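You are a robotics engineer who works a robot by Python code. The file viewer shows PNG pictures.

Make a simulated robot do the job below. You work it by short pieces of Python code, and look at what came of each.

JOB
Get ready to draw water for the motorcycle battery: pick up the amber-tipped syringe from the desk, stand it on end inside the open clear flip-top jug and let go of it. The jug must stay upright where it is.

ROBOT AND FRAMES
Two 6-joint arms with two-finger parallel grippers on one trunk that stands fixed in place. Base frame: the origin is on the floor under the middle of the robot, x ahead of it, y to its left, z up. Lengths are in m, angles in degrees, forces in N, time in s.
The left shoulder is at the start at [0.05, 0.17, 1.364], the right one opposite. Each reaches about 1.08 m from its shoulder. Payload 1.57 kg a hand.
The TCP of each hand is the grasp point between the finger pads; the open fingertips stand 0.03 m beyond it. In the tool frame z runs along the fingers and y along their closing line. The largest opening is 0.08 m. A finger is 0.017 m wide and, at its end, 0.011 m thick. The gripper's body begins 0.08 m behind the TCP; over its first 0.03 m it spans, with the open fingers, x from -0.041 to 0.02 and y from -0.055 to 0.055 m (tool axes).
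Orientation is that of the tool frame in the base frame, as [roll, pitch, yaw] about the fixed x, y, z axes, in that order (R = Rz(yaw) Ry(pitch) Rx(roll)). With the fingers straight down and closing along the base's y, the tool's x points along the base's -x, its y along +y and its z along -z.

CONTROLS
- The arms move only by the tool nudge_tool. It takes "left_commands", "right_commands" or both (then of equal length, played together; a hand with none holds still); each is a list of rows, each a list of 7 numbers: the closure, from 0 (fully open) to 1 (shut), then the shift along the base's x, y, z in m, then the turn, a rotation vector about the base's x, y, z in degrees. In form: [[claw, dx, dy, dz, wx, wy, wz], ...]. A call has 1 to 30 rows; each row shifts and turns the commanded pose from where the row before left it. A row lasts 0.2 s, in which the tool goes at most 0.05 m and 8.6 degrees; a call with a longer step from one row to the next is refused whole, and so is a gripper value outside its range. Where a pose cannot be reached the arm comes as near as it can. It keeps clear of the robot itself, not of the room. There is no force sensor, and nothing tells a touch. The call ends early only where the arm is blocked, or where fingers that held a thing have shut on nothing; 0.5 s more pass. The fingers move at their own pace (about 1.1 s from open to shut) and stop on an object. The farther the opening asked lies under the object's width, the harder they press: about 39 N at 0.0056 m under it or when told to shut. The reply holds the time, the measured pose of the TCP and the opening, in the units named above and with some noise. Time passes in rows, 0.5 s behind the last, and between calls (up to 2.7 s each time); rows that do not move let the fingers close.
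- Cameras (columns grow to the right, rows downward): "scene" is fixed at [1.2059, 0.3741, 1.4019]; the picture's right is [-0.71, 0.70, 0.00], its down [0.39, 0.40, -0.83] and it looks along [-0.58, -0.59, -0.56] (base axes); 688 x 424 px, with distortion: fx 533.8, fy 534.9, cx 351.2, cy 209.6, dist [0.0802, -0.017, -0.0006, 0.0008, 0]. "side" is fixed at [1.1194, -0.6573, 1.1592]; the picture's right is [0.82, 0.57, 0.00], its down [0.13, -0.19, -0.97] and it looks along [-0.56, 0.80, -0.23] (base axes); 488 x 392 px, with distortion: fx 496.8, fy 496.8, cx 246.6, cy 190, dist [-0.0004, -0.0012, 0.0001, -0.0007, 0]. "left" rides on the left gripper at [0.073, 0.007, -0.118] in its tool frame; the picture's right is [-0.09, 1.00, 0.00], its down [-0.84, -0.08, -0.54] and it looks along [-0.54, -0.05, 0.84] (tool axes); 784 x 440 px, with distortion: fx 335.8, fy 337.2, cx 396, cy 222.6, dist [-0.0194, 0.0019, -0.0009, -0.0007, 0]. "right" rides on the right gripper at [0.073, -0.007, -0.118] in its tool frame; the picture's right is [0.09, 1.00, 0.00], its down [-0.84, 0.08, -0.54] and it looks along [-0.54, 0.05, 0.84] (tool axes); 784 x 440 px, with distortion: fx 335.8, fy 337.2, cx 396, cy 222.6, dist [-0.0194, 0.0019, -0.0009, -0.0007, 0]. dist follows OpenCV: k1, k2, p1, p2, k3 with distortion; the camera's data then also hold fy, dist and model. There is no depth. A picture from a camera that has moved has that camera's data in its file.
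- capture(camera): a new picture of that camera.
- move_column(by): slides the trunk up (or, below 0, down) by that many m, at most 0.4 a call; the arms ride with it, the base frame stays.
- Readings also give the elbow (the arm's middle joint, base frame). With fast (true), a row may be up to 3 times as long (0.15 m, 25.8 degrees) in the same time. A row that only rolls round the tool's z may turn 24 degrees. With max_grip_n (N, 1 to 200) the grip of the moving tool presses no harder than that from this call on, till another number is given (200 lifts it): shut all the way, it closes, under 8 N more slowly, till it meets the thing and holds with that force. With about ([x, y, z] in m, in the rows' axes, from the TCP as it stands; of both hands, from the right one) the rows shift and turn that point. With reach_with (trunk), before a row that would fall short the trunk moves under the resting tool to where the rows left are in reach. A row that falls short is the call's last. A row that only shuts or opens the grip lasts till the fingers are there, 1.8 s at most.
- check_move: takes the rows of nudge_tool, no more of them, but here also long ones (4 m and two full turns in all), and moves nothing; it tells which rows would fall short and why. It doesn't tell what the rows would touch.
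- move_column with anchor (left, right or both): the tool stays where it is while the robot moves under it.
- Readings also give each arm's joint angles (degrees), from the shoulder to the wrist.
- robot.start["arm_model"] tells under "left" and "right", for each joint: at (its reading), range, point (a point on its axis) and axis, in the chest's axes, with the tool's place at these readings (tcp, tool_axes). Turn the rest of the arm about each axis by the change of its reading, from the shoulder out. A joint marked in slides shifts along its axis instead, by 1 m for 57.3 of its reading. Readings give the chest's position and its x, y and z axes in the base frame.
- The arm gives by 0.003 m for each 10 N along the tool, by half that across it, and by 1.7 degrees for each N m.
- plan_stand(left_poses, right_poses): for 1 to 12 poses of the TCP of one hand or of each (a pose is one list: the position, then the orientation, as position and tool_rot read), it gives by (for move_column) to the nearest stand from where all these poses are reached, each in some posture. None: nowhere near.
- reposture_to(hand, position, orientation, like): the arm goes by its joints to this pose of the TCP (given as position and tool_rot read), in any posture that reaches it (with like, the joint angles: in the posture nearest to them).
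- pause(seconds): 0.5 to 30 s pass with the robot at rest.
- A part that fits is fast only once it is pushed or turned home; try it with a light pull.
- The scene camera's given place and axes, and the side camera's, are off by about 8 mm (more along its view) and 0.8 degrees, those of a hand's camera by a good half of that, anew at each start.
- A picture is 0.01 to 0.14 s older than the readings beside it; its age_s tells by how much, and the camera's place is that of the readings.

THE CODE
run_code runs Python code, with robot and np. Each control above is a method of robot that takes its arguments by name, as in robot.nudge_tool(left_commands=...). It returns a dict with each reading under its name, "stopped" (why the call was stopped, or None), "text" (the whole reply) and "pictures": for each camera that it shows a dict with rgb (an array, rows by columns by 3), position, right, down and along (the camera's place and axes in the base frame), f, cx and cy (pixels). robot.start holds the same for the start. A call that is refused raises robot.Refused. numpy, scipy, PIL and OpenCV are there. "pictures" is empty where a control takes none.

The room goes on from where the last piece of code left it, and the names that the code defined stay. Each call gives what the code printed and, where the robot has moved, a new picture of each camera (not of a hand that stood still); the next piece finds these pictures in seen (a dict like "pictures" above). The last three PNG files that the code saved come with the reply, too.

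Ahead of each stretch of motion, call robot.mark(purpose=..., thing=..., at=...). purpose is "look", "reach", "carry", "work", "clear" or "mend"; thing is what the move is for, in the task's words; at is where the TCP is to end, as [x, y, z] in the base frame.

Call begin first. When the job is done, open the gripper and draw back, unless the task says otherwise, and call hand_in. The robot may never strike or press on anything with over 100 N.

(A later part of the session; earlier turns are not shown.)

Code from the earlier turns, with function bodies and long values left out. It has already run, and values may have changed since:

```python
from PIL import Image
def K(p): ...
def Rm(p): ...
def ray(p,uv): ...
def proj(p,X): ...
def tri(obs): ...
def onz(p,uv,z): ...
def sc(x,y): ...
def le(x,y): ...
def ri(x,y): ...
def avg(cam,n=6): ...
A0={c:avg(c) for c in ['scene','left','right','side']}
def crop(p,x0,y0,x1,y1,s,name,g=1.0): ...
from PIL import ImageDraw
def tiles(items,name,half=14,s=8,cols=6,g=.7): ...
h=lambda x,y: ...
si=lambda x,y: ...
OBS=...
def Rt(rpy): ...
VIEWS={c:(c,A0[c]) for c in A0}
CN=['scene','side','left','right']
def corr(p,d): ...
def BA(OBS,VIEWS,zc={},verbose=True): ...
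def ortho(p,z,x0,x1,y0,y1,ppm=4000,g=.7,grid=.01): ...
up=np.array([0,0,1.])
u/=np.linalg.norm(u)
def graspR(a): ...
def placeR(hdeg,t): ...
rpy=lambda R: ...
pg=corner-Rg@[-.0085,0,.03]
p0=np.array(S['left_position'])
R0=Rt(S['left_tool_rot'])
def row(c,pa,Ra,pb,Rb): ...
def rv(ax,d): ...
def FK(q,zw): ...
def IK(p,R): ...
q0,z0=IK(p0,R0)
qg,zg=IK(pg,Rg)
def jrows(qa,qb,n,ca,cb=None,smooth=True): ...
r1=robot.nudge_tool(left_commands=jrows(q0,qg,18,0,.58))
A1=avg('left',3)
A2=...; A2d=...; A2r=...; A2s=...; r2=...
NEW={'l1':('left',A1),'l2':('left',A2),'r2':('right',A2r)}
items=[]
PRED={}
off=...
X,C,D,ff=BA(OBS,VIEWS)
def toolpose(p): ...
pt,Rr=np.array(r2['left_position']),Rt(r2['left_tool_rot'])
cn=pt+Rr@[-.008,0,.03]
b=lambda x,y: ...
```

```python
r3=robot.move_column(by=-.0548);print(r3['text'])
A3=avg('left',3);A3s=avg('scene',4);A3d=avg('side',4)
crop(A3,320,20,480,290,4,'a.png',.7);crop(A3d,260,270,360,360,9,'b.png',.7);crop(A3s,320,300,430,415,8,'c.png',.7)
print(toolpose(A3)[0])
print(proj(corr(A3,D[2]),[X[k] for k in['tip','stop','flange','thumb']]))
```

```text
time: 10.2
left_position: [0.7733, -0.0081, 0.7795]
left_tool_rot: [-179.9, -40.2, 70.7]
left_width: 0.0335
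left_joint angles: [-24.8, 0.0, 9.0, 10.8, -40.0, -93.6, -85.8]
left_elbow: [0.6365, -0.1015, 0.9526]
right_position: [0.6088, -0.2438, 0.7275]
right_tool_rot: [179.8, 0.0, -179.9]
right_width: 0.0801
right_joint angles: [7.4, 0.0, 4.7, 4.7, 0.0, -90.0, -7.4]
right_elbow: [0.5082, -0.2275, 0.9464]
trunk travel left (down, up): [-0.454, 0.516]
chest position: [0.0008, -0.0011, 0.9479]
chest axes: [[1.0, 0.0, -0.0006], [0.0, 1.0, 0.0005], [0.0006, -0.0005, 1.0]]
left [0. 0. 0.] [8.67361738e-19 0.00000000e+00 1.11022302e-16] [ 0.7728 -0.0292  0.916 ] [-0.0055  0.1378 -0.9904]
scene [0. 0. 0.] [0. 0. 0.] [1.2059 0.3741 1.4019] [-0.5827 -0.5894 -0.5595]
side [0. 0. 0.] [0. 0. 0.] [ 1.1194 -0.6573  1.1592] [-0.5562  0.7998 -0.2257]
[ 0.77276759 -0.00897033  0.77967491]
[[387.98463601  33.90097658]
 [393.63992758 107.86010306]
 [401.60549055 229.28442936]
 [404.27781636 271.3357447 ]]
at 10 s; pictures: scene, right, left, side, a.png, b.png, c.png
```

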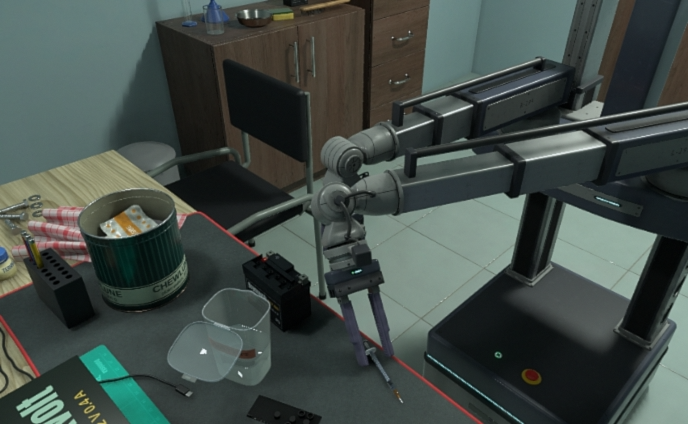

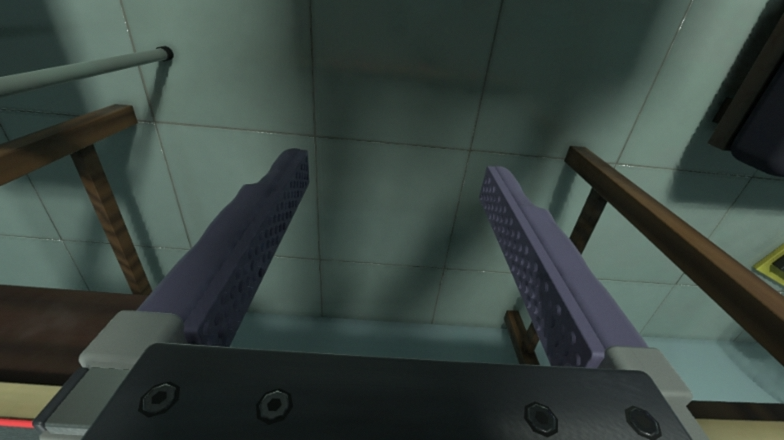

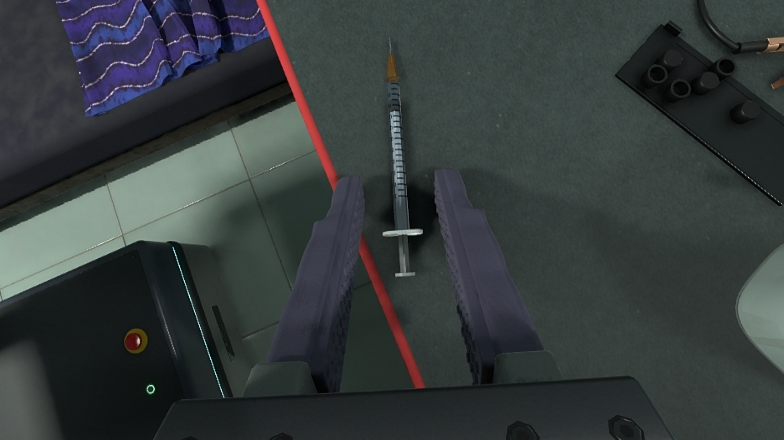

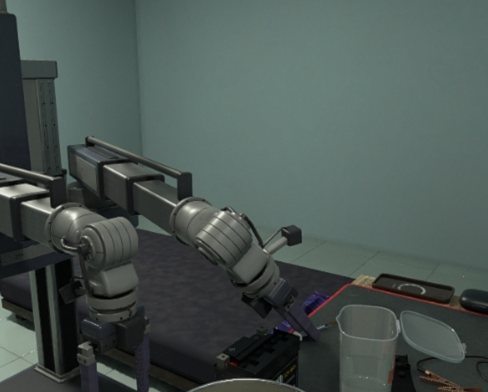

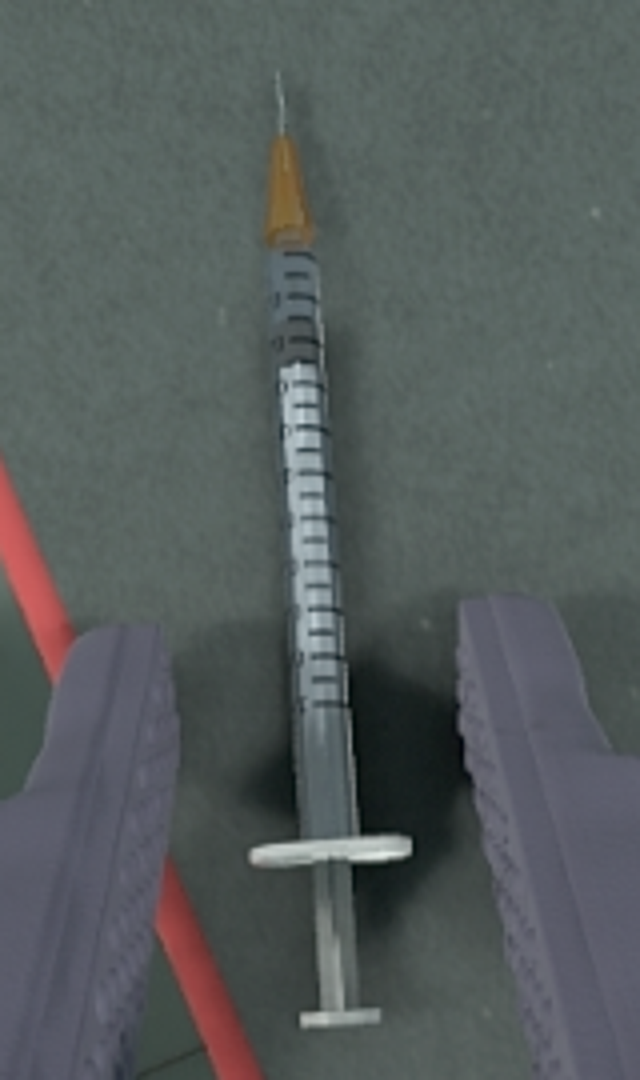

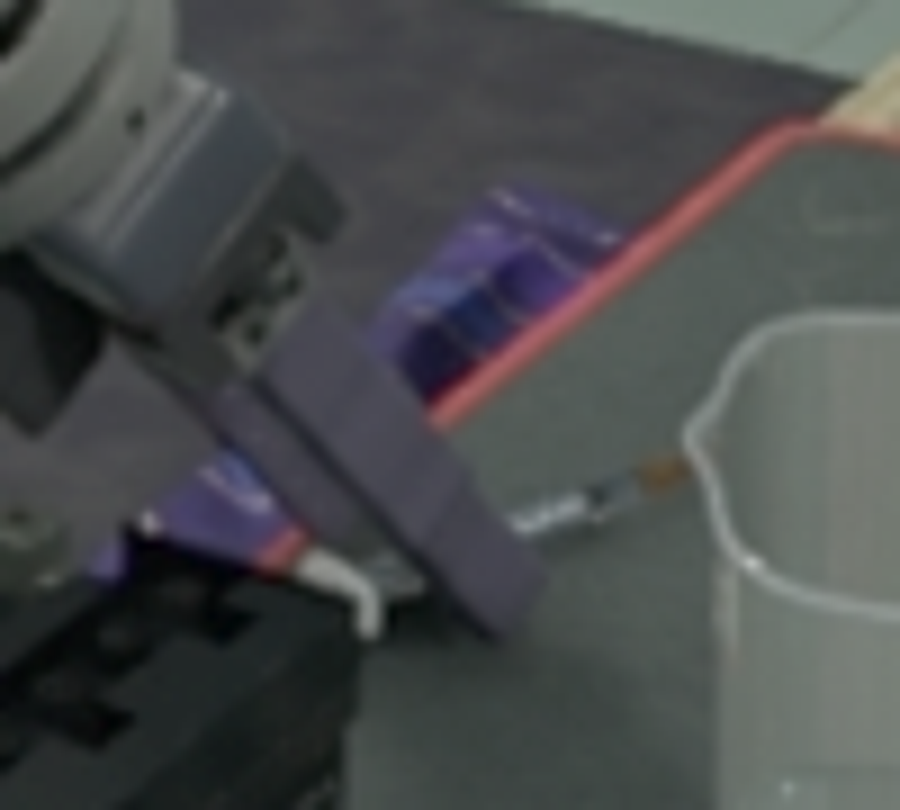

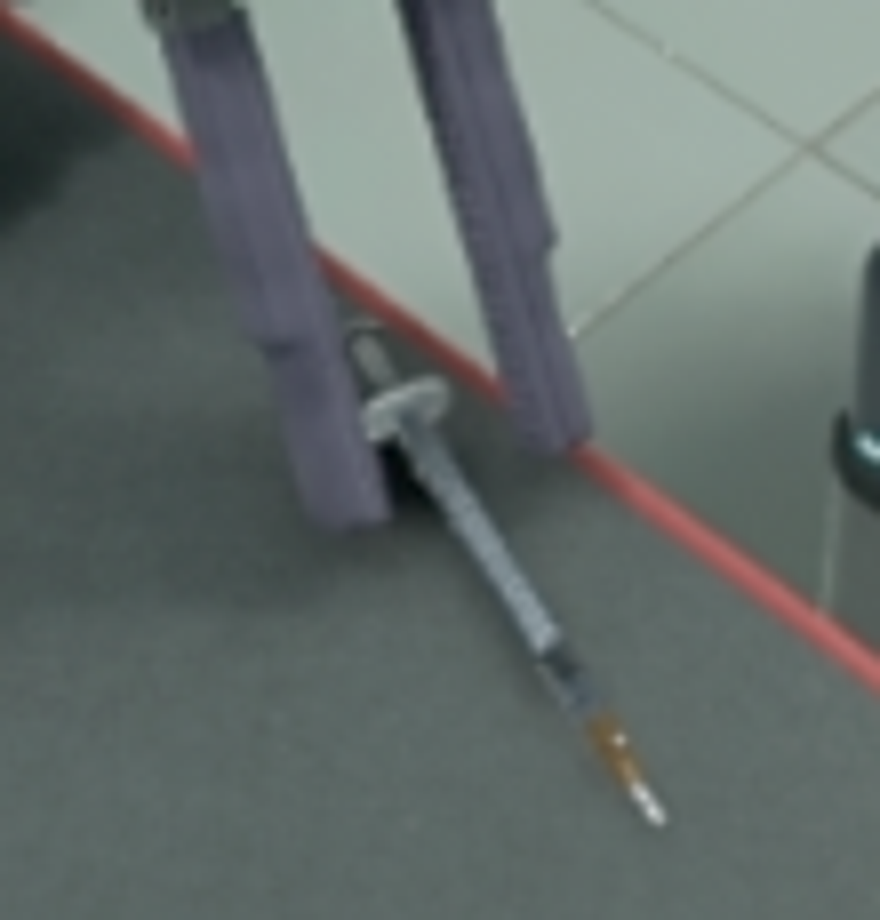

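```python
r4=robot.nudge_tool(left_commands=[[1,0,0,0,0,0,0]],max_grip_n=14);print(r4['text'])
A4=avg('left',3);A4s=avg('scene',4);A4d=avg('side',4)
crop(A4,320,20,480,290,4,'a.png',.7);crop(A4d,260,270,360,360,9,'b.png',.7);crop(A4s,320,300,430,415,8,'c.png',.7)
```

```text
time: 13.6
left_position: [0.7737, -0.0078, 0.7792]
left_tool_rot: [179.9, -40.1, 70.8]
left_width: 0.0057
left_joint angles: [-24.7, 0.0, 9.0, 10.8, -40.0, -93.5, -85.7]
left_elbow: [0.6365, -0.1015, 0.9526]
right_position: [0.6088, -0.2438, 0.7274]
right_tool_rot: [179.8, 0.0, -179.9]
right_width: 0.0801
right_joint angles: [7.4, 0.0, 4.7, 4.7, 0.0, -90.0, -7.4]
right_elbow: [0.5082, -0.2275, 0.9464]
left joints allow a turn about the tool's z of: [80.0, -250.0]
trunk travel left (down, up): [-0.454, 0.516]
chest position: [0.0008, -0.0011, 0.9478]
chest axes: [[1.0, 0.0, -0.0006], [0.0, 1.0, 0.0005], [0.0006, -0.0005, 1.0]]
left [0.00000000e+00 0.00000000e+00 1.11022302e-16] [0. 0. 0.] [ 0.7736 -0.0286  0.9153] [-0.0029  0.1376 -0.9905]
scene [0. 0. 0.] [0. 0. 0.] [1.2059 0.3741 1.4019] [-0.5827 -0.5894 -0.5595]
side [0. 0. 0.] [0. 0. 0.] [ 1.1194 -0.6573  1.1592] [-0.5562  0.7998 -0.2257]
at 14 s; pictures: scene, left, side, a.png, b.png, c.png
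```

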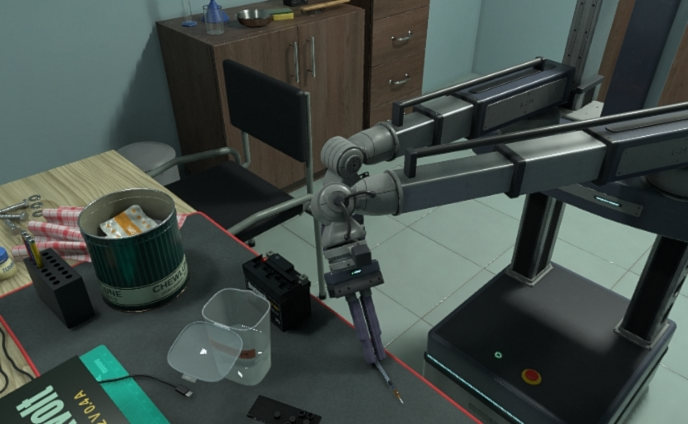

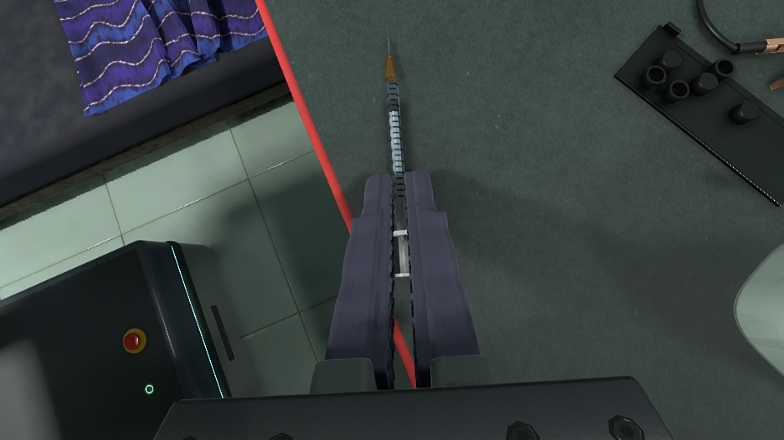

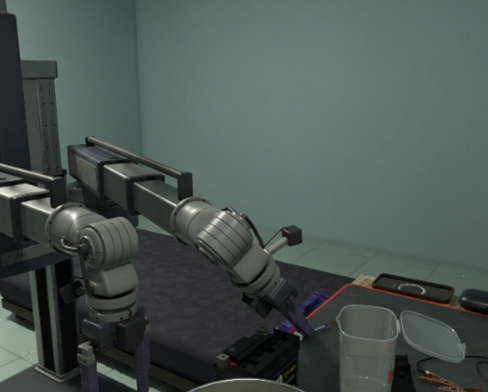

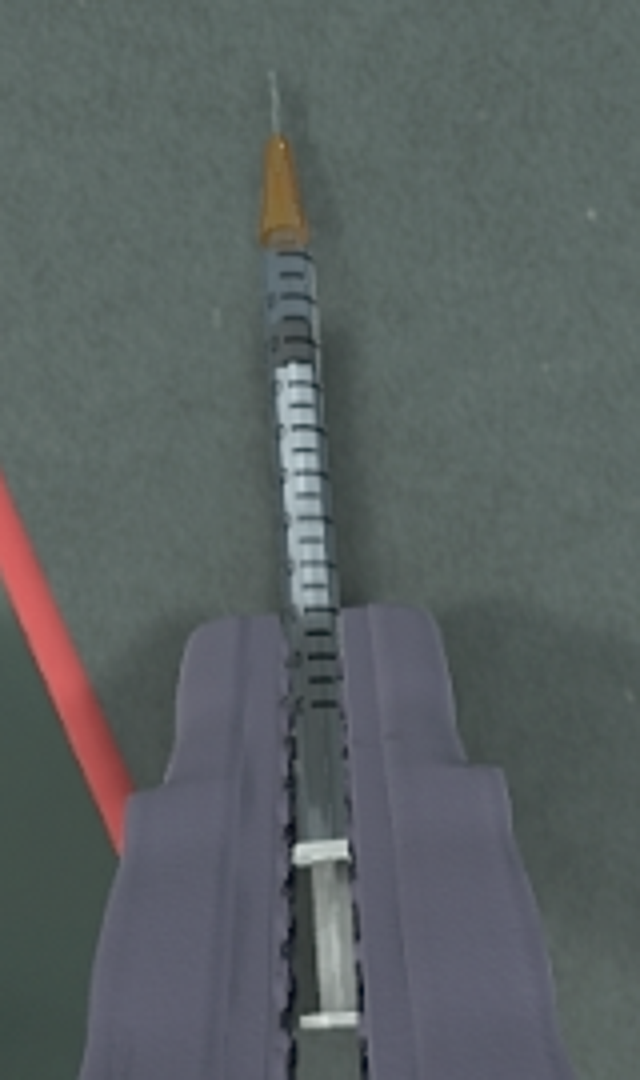

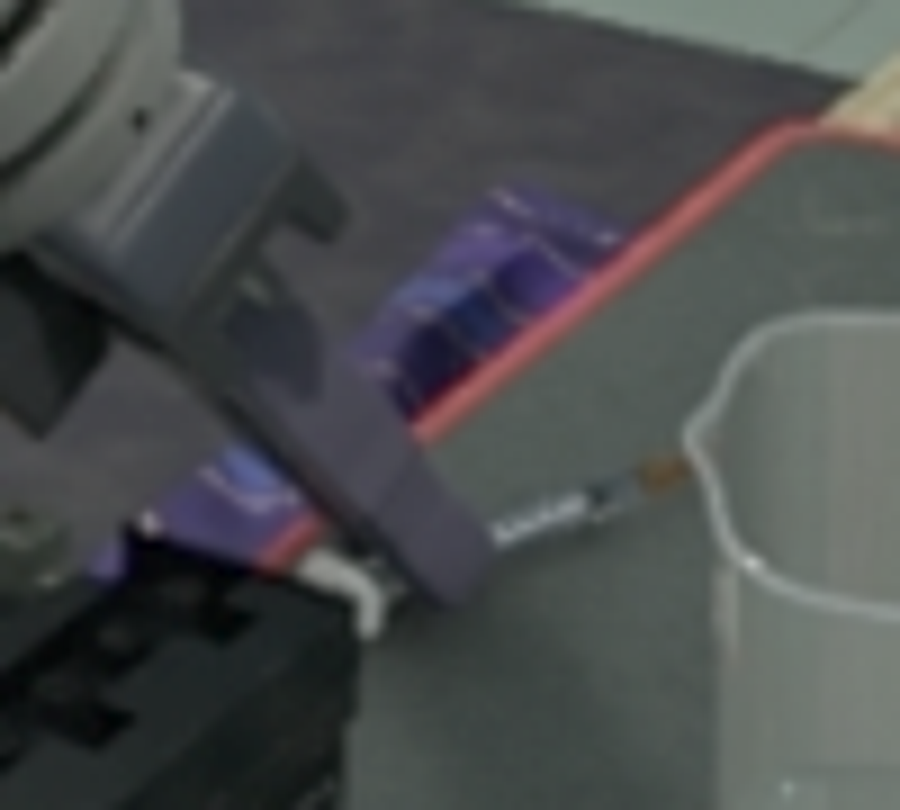

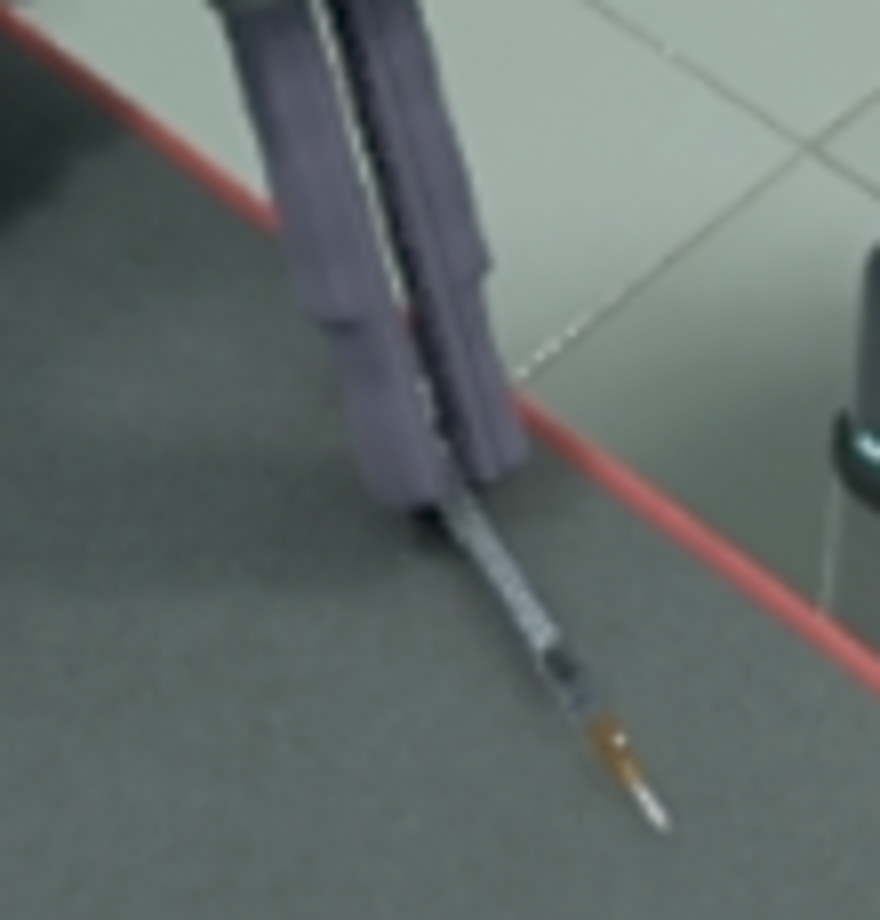

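```python
pt=np.array([.7735,-.0078,.7795]);Rr=Rt([180,-40.15,70.7])
ST={k:Rr.T@(X[k]-pt) for k in['tip','amber','stop','flange','thumb']}
for k in ST: ST[k][1]=0
print(ST)
JC=np.array([.9297,-.1248]);ja=np.radians(22);ea=np.array([np.cos(ja),np.sin(ja),0]);eb=np.array([-np.sin(ja),np.cos(ja),0])
def jring(z,a,b,n=4.,N=80):
    t=np.linspace(0,2*np.pi,N);f=lambda v:np.sign(v)*np.abs(v)**(2/n)
    return np.r_[JC,z]+np.outer(a*f(np.cos(t)),ea)+np.outer(b*f(np.sin(t)),eb)
def over(p,pts,box,s,g=.7):
    a=(255*(p['rgb']/255.)**g).astype(np.uint8);x0,y0,x1,y1=box
    im=Image.fromarray(a).crop(box).resize(((x1-x0)*s,(y1-y0)*s),Image.BICUBIC);d=ImageDraw.Draw(im)
    for uv in proj(p,pts):
        x,y=(uv[0]+.5-x0)*s,(uv[1]+.5-y0)*s;d.ellipse([x-1,y-1,x+1,y+1],fill='red')
    return np.array(im)
pts=np.vstack([jring(.875,.034,.0435),jring(.751,.0285,.0365)])
Image.fromarray(np.vstack([np.hstack([over(C['scene'],pts,(180,275,300,395),5),over(C['left'],pts,(140,135,260,255),5)]),np.hstack([over(C['l1'],pts,(490,220,610,340),5),over(C['side'],pts,(310,272,430,392),5)])])).save('a.png')
ax=ST['tip']-ST['thumb'];ang=np.degrees(np.arctan2(ax[0],ax[2]));print('angle',ang,np.linalg.norm(ax))
HD=-64;hh=np.array([np.cos(np.radians(HD)),np.sin(np.radians(HD)),0])
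lean=15;Rp=placeR(HD,ang-lean)
tipT=np.r_[JC,.7545]+hh*.002
pp=tipT-Rp@ST['tip'];qp,zp=IK(pp,Rp);print(pp,qp,zp)
def jf(P): d=P-np.r_[JC,0];return np.array([d@ea,-d@eb,d[2]]).round(4)
for k in ST: print(k,jf(pp+Rp@ST[k]))
for nm,v in dict(c1=[-.0085,0,.03],c2=[.0085,0,.03],mid=[.01,0,-.02],mid2=[.01,0,-.03],body=[.02,0,-.08],cam=[.09,0,-.118]).items(): print(nm,jf(pp+Rp@v))
zc_=zp+.145
for t in np.linspace(0,1,11):
    p_,R_=FK(qg+(qp-qg)*t,zc_);print(round(t,1),p_.round(3),(p_+R_@ST['tip']).round(3),(p_+R_@[.09,0,-.118]).round(3))
print(tri([(C['l1'],h(1263,335)),(C['scene'],h(156,712))]),tri([(C['l1'],h(1405,110)),(C['left'],h(685,740))]))
```

```text
{'tip': array([0.0592664 , 0.        , 0.08331939]), 'amber': array([0.04493705, 0.        , 0.07275326]), 'stop': array([0.02860167, 0.        , 0.05668509]), 'flange': array([-0.01687444,  0.        ,  0.01608317]), 'thumb': array([-0.03122866,  0.        ,  0.00272954])}
angle 48.31352509504345 0.12117788441402838
[ 0.93222805 -0.12998328  0.85667845] [-13.02237036   0.85156066  27.04842959 -69.76923764 -55.89182929] 1.0405275567939098
tip [1.000e-04 2.000e-03 7.545e-01]
amber [6.000e-04 8.200e-03 7.712e-01]
stop [0.0009 0.013  0.7936]
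flange [0.002  0.0286 0.8525]
thumb [0.0023 0.0333 0.8715]
c1 [0.002  0.0293 0.8363]
c2 [0.0011 0.0151 0.8269]
mid [-0.0009 -0.0135  0.8679]
mid2 [-0.0013 -0.019   0.8763]
body [-0.0038 -0.0548  0.9125]
cam [-0.0094 -0.1339  0.9059]
0.0 [ 0.774 -0.008  1.017] [0.807 0.086 0.991] [ 0.772 -0.014  1.165]
0.1 [ 0.788 -0.019  1.001] [0.817 0.071 0.964] [ 0.783 -0.006  1.149]
0.2 [ 0.801 -0.032  0.989] [0.827 0.054 0.94 ] [ 0.794 -0.     1.133]
0.3 [ 0.815 -0.046  0.979] [0.837 0.034 0.919] [0.804 0.004 1.118]
0.4 [ 0.829 -0.061  0.972] [0.847 0.012 0.903] [0.814 0.007 1.104]
0.5 [ 0.844 -0.075  0.969] [ 0.858 -0.011  0.891] [0.823 0.008 1.09 ]
0.6 [ 0.859 -0.089  0.969] [ 0.87  -0.035  0.883] [0.832 0.008 1.079]
0.7 [ 0.876 -0.102  0.973] [ 0.883 -0.059  0.88 ] [0.841 0.006 1.068]
0.8 [ 0.894 -0.113  0.98 ] [ 0.897 -0.083  0.882] [0.851 0.004 1.06 ]
0.9 [ 0.913 -0.123  0.989] [ 0.913 -0.106  0.888] [0.861 0.    1.054]
1.0 [ 0.932 -0.13   1.002] [ 0.931 -0.127  0.9  ] [ 0.871 -0.004  1.051]
(array([ 1.0957, -0.0557,  0.9493]), [[56.8, 4.7], [54.9, 13.1]]) (array([1.168 , 0.0581, 0.9591]), [[-0.6, 0.7], [0.2, 0.5]])
at 14 s; pictures: a.png
```

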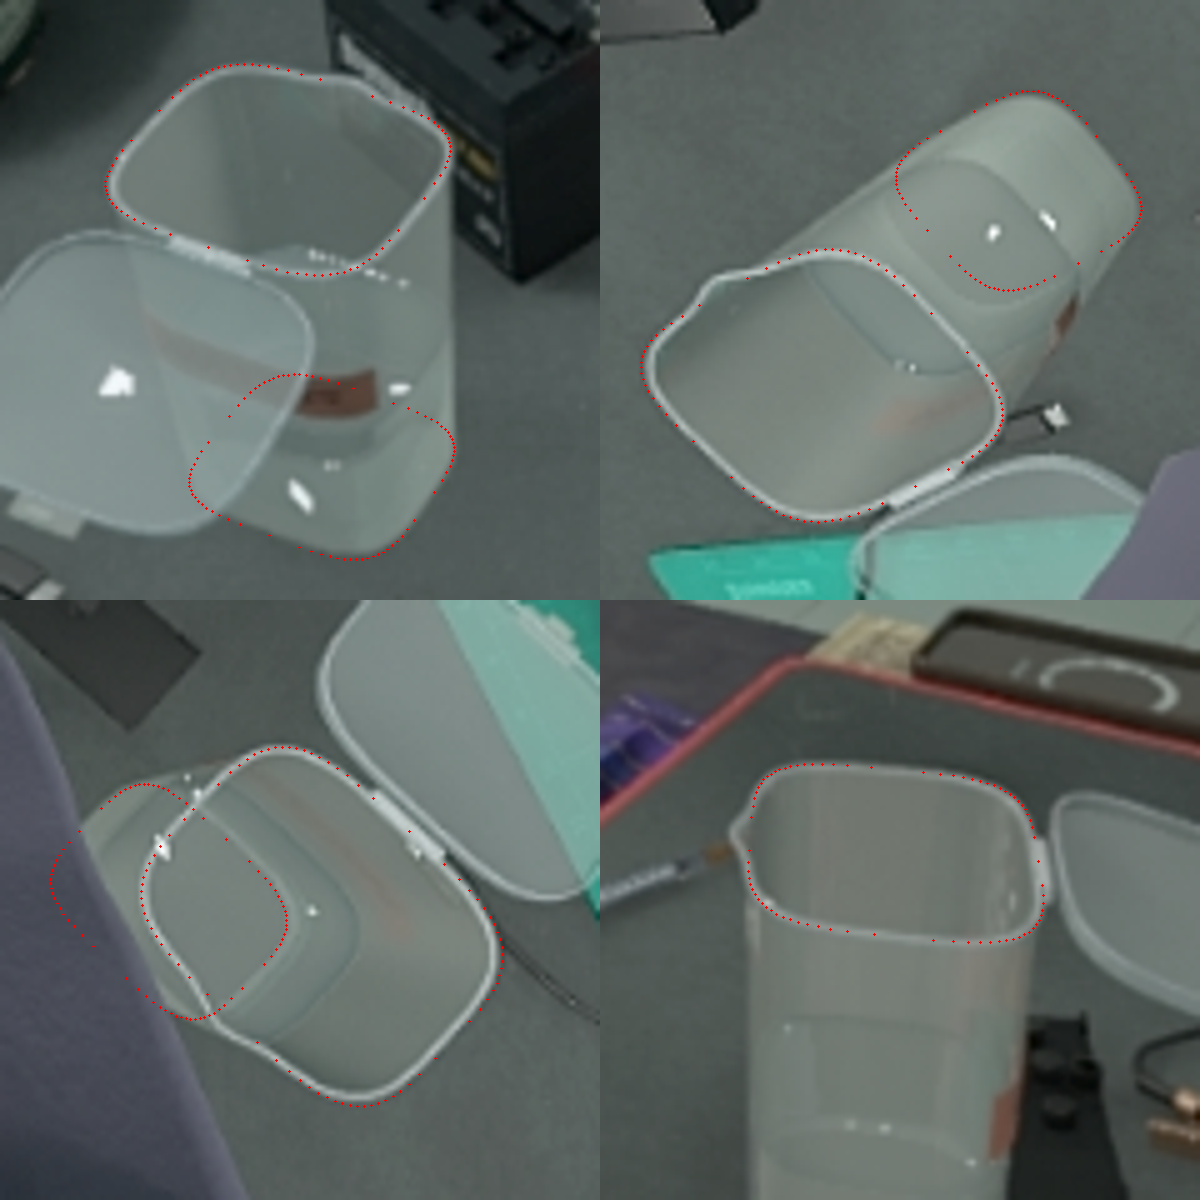

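```python
HD=-66;hh=np.array([np.cos(np.radians(HD)),np.sin(np.radians(HD)),0]);Rp=placeR(HD,ang-lean)
tipT=np.r_[JC,.7545]+hh*.0005
pp=tipT-Rp@ST['tip'];qp,zp=IK(pp,Rp)
rows=jrows(qg,qp,16,1);print(np.linalg.norm(np.array(rows)[:,4:],axis=1).max())
robot.mark(purpose='carry',thing='amber-tipped syringe',at=pp.round(4).tolist())
r5=robot.move_column(by=.258);print(r5['text'])
A5=avg('left',2)
def amberpx(p):
    a=p['rgb'][:170,340:450].astype(int);m=(a[...,0]>a[...,2]*1.9)&(a[...,0]>60)&(a[...,1]>a[...,2]*1.3)
    ys,xs=np.nonzero(m);return (len(xs),xs.mean()+340,ys.mean()) if len(xs) else (0,0,0)
a4,a5=amberpx(A4),amberpx(A5);print(a4,a5)
ck=robot.check_move(left_commands=rows)['text'];print(ck)
if r5['left_width']>.004 and abs(a4[2]-a5[2])<6 and 'every row' in ck:
    r6=robot.nudge_tool(left_commands=rows);print(r6['text'])
    A6=avg('left',3);A6s=avg('scene',4);A6d=avg('side',4)
```

```text
6.612497927162027
time: 17.1
left_position: [0.7725, -0.0075, 1.0366]
left_tool_rot: [-180.0, -40.1, 70.7]
left_width: 0.0057
left_joint angles: [-24.7, 0.0, 9.0, 10.7, -40.0, -93.5, -85.8]
left_elbow: [0.6342, -0.0998, 1.2071]
right_position: [0.6089, -0.244, 0.9857]
right_tool_rot: [179.8, 0.0, -179.9]
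right_width: 0.0801
right_joint angles: [7.5, 0.0, 4.7, 4.7, 0.0, -90.0, -7.5]
right_elbow: [0.5097, -0.23, 1.2073]
trunk travel left (down, up): [-0.712, 0.258]
chest position: [0.0005, -0.0002, 1.207]
chest axes: [[1.0, 0.0, -0.0007], [0.0, 1.0, 0.0005], [0.0007, -0.0005, 1.0]]
left [0. 0. 0.] [0. 0. 0.] [ 0.7734 -0.0295  1.1732] [-0.0039  0.1374 -0.9905]
(182, np.float64(389.64285714285717), np.float64(67.86813186813187)) (154, np.float64(390.2402597402597), np.float64(67.62987012987013))
every row is in reach
time: 20.9
left_position: [0.9309, -0.1302, 1.021]
left_tool_rot: [-179.8, 33.2, 114.1]
left_width: 0.0057
left_joint angles: [-12.8, 0.0, 12.3, 13.6, 27.6, -70.9, -57.8]
left_elbow: [0.7845, 0.0023, 1.2072]
right_position: [0.609, -0.2439, 0.9857]
right_tool_rot: [179.8, 0.0, -179.9]
right_width: 0.0801
right_joint angles: [7.5, 0.0, 4.7, 4.7, 0.0, -90.0, -7.5]
right_elbow: [0.5097, -0.23, 1.2073]
left joints allow a turn about the tool's z of: [110.0, -230.0]
trunk travel left (down, up): [-0.712, 0.258]
chest position: [0.0007, -0.0001, 1.2071]
chest axes: [[1.0, 0.0, -0.0008], [0.0, 1.0, 0.0004], [0.0008, -0.0004, 1.0]]
left [0. 0. 0.] [0. 0. 0.] [ 0.8866 -0.0117  1.0798] [ 0.3259 -0.8519 -0.41  ]
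scene [0. 0. 0.] [0. 0. 0.] [1.2059 0.3741 1.4019] [-0.5827 -0.5894 -0.5595]
side [0. 0. 0.] [0. 0. 0.] [ 1.1194 -0.6573  1.1592] [-0.5562  0.7998 -0.2257]
at 21 s; pictures: scene, right, left, side
```

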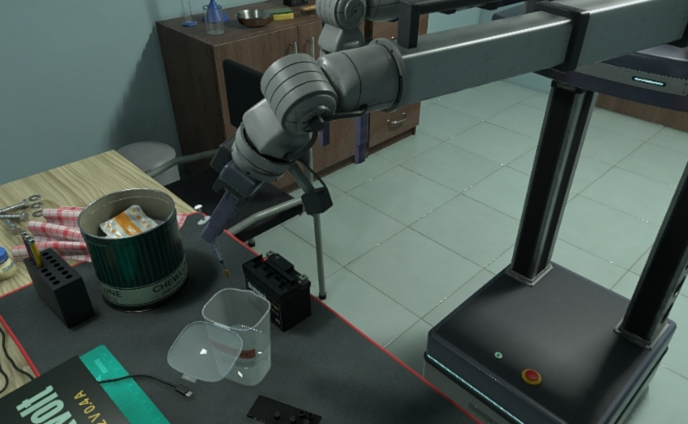

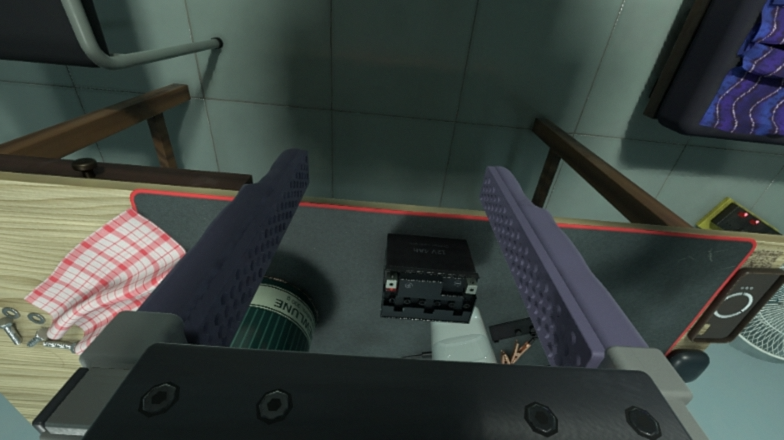

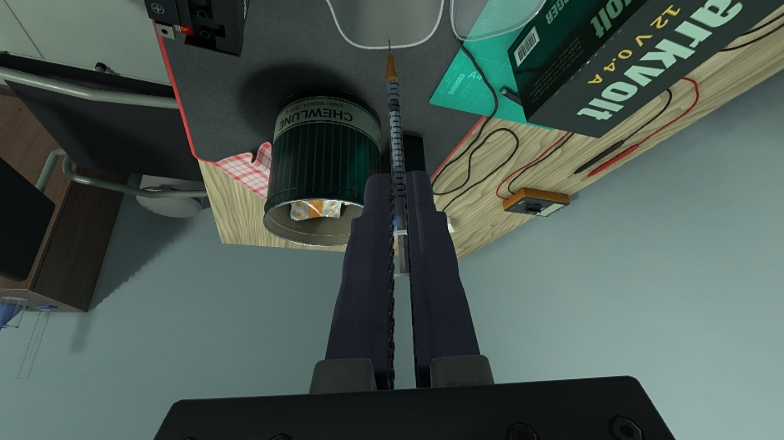

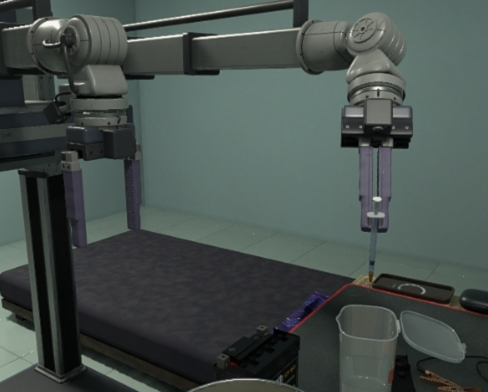

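```python
def pose(r): return np.array(r['left_position']),Rt(r['left_tool_rot'])
p6,R6=pose(r6);SY=np.array([p6+R6@ST[k] for k in ST])
for k,P in zip(ST,SY): print(k,jf(P))
print(toolpose(A6)[0],pp,amberpx(A6))
pts=np.vstack([SY,jring(.875,.034,.0435)])
Image.fromarray(over(corr(A6s,D[0]),pts,(170,190,290,340),7)).save('a.png')
Image.fromarray(over(corr(A6d,D[1]),pts,(320,185,440,350),6)).save('b.png')
Image.fromarray(over(corr(A6,D[2]),pts,(300,0,480,290),4)).save('c.png')
```

```text
tip [-0.0013  0.0015  0.9188]
amber [-0.0011  0.0077  0.9355]
stop [-8.000e-04  1.260e-02  9.579e-01]
flange [-1.0000e-04  2.8400e-02  1.0168e+00]
thumb [1.0000e-04 3.3100e-02 1.0358e+00]
[ 0.93152738 -0.12847502  1.02199493] [ 0.93143552 -0.12869803  0.85667845] (172, np.float64(390.05232558139534), np.float64(67.45930232558139))
at 21 s; pictures: a.png, b.png, c.png
```

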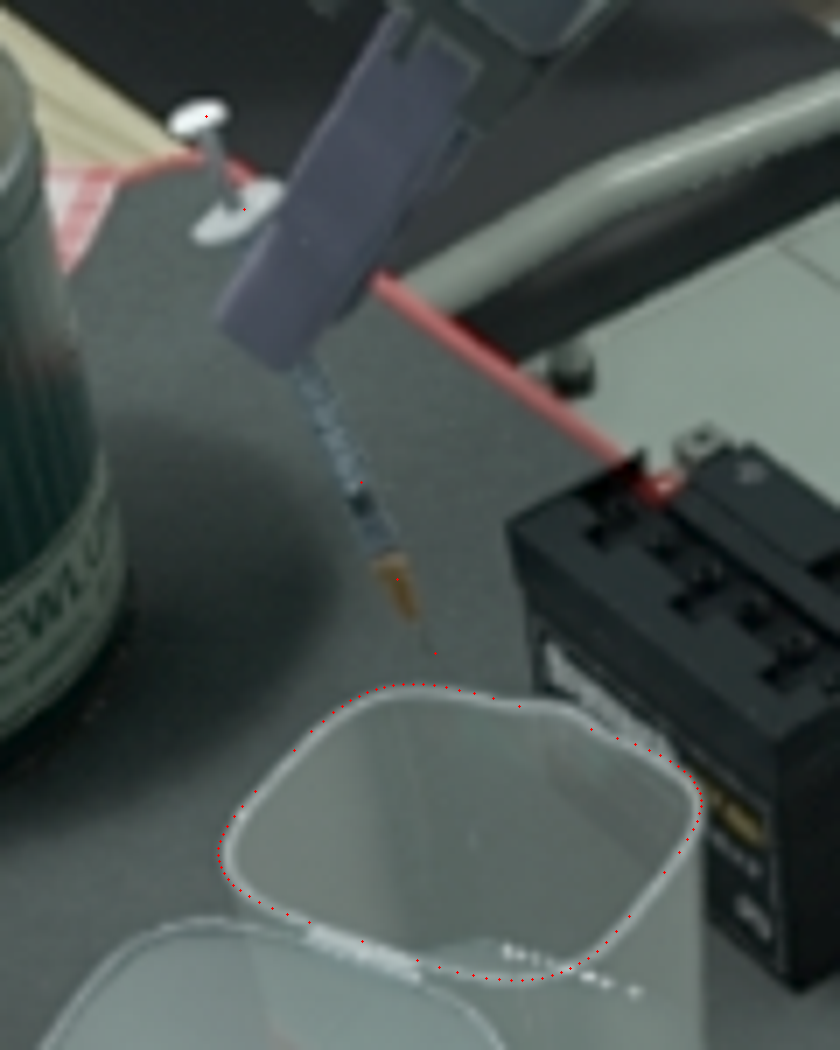

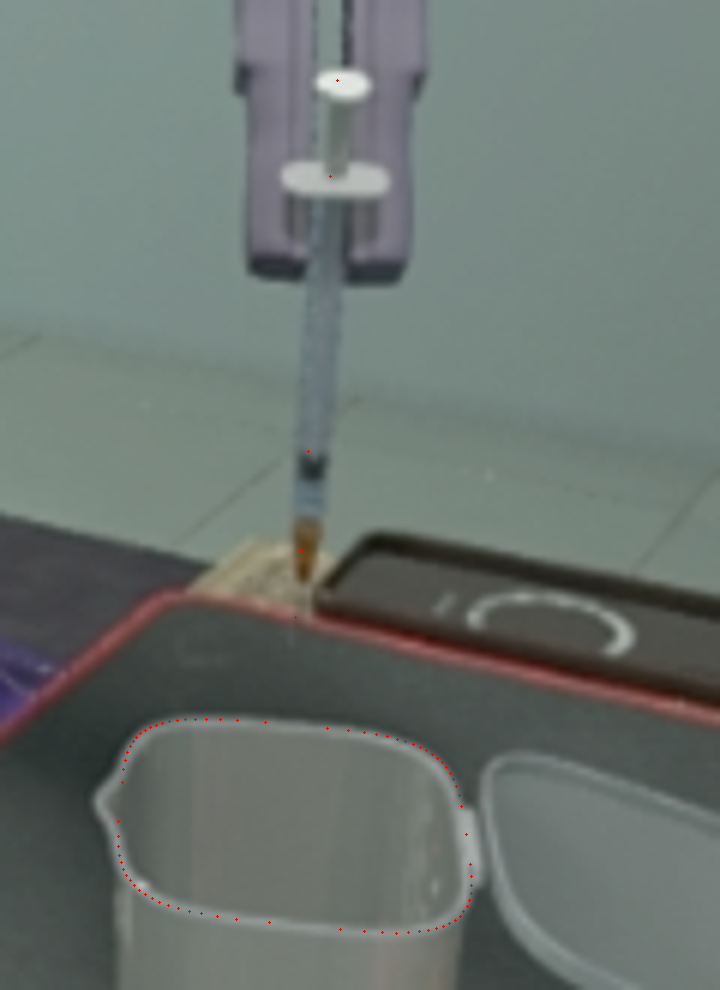

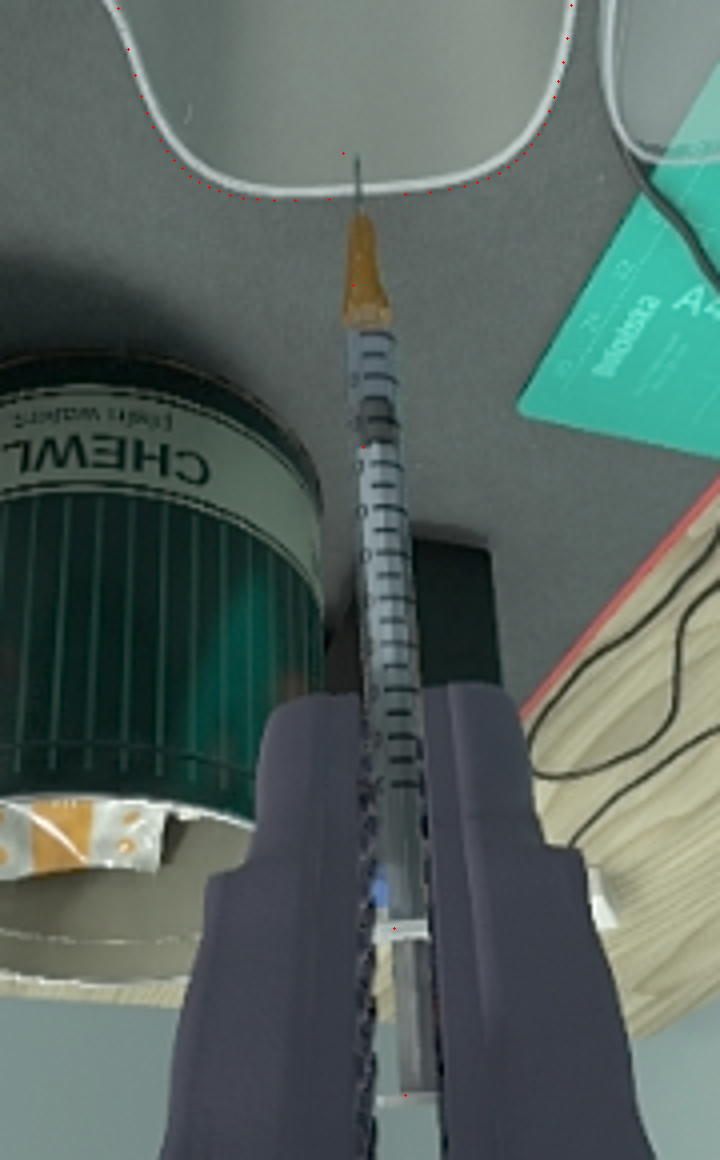

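```python
r7=robot.move_column(by=-.1642);print(r7['text'])
A7=avg('left',3);A7s=avg('scene',4);A7d=avg('side',4)
p7,R7=pose(r7);SY=np.array([p7+R7@ST[k] for k in ST])
for k,P in zip(ST,SY): print(k,jf(P))
pts=np.vstack([SY,jring(.875,.034,.0435),jring(.751,.0285,.0365)])
Image.fromarray(over(corr(A7s,D[0]),pts,(170,255,300,395),7)).save('a.png')
Image.fromarray(over(corr(A7d,D[1]),pts,(320,272,440,392),8)).save('b.png')
Image.fromarray(over(corr(A7,D[2]),pts,(280,0,520,300),4)).save('c.png')
```

```text
time: 23.4
left_position: [0.9304, -0.1278, 0.857]
left_tool_rot: [-179.9, 33.2, 114.0]
left_width: 0.0057
left_joint angles: [-12.8, 0.0, 12.3, 13.5, 27.7, -70.9, -57.9]
left_elbow: [0.7806, 0.0039, 1.042]
right_position: [0.6085, -0.2441, 0.8218]
right_tool_rot: [179.8, 0.0, -179.9]
right_width: 0.0801
right_joint angles: [7.5, 0.0, 4.7, 4.7, 0.0, -90.0, -7.5]
right_elbow: [0.5124, -0.2281, 1.0427]
trunk travel left (down, up): [-0.548, 0.422]
chest position: [0.0015, -0.0003, 1.0413]
chest axes: [[1.0, 0.0, -0.0008], [0.0, 1.0, 0.0004], [0.0008, -0.0004, 1.0]]
left [0. 0. 0.] [0. 0. 0.] [ 0.8859 -0.0106  0.9145] [ 0.3247 -0.8536 -0.4074]
scene [0. 0. 0.] [0. 0. 0.] [1.2059 0.3741 1.4019] [-0.5827 -0.5894 -0.5595]
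side [0. 0. 0.] [0. 0. 0.] [ 1.1194 -0.6573  1.1592] [-0.5562  0.7998 -0.2257]
tip [-0.0008 -0.0009  0.7548]
amber [-5.000e-04  5.300e-03  7.715e-01]
stop [-3.000e-04  1.010e-02  7.939e-01]
flange [3.000e-04 2.600e-02 8.528e-01]
thumb [5.000e-04 3.070e-02 8.718e-01]
at 23 s; pictures: scene, right, left, side, a.png, b.png, c.png
```

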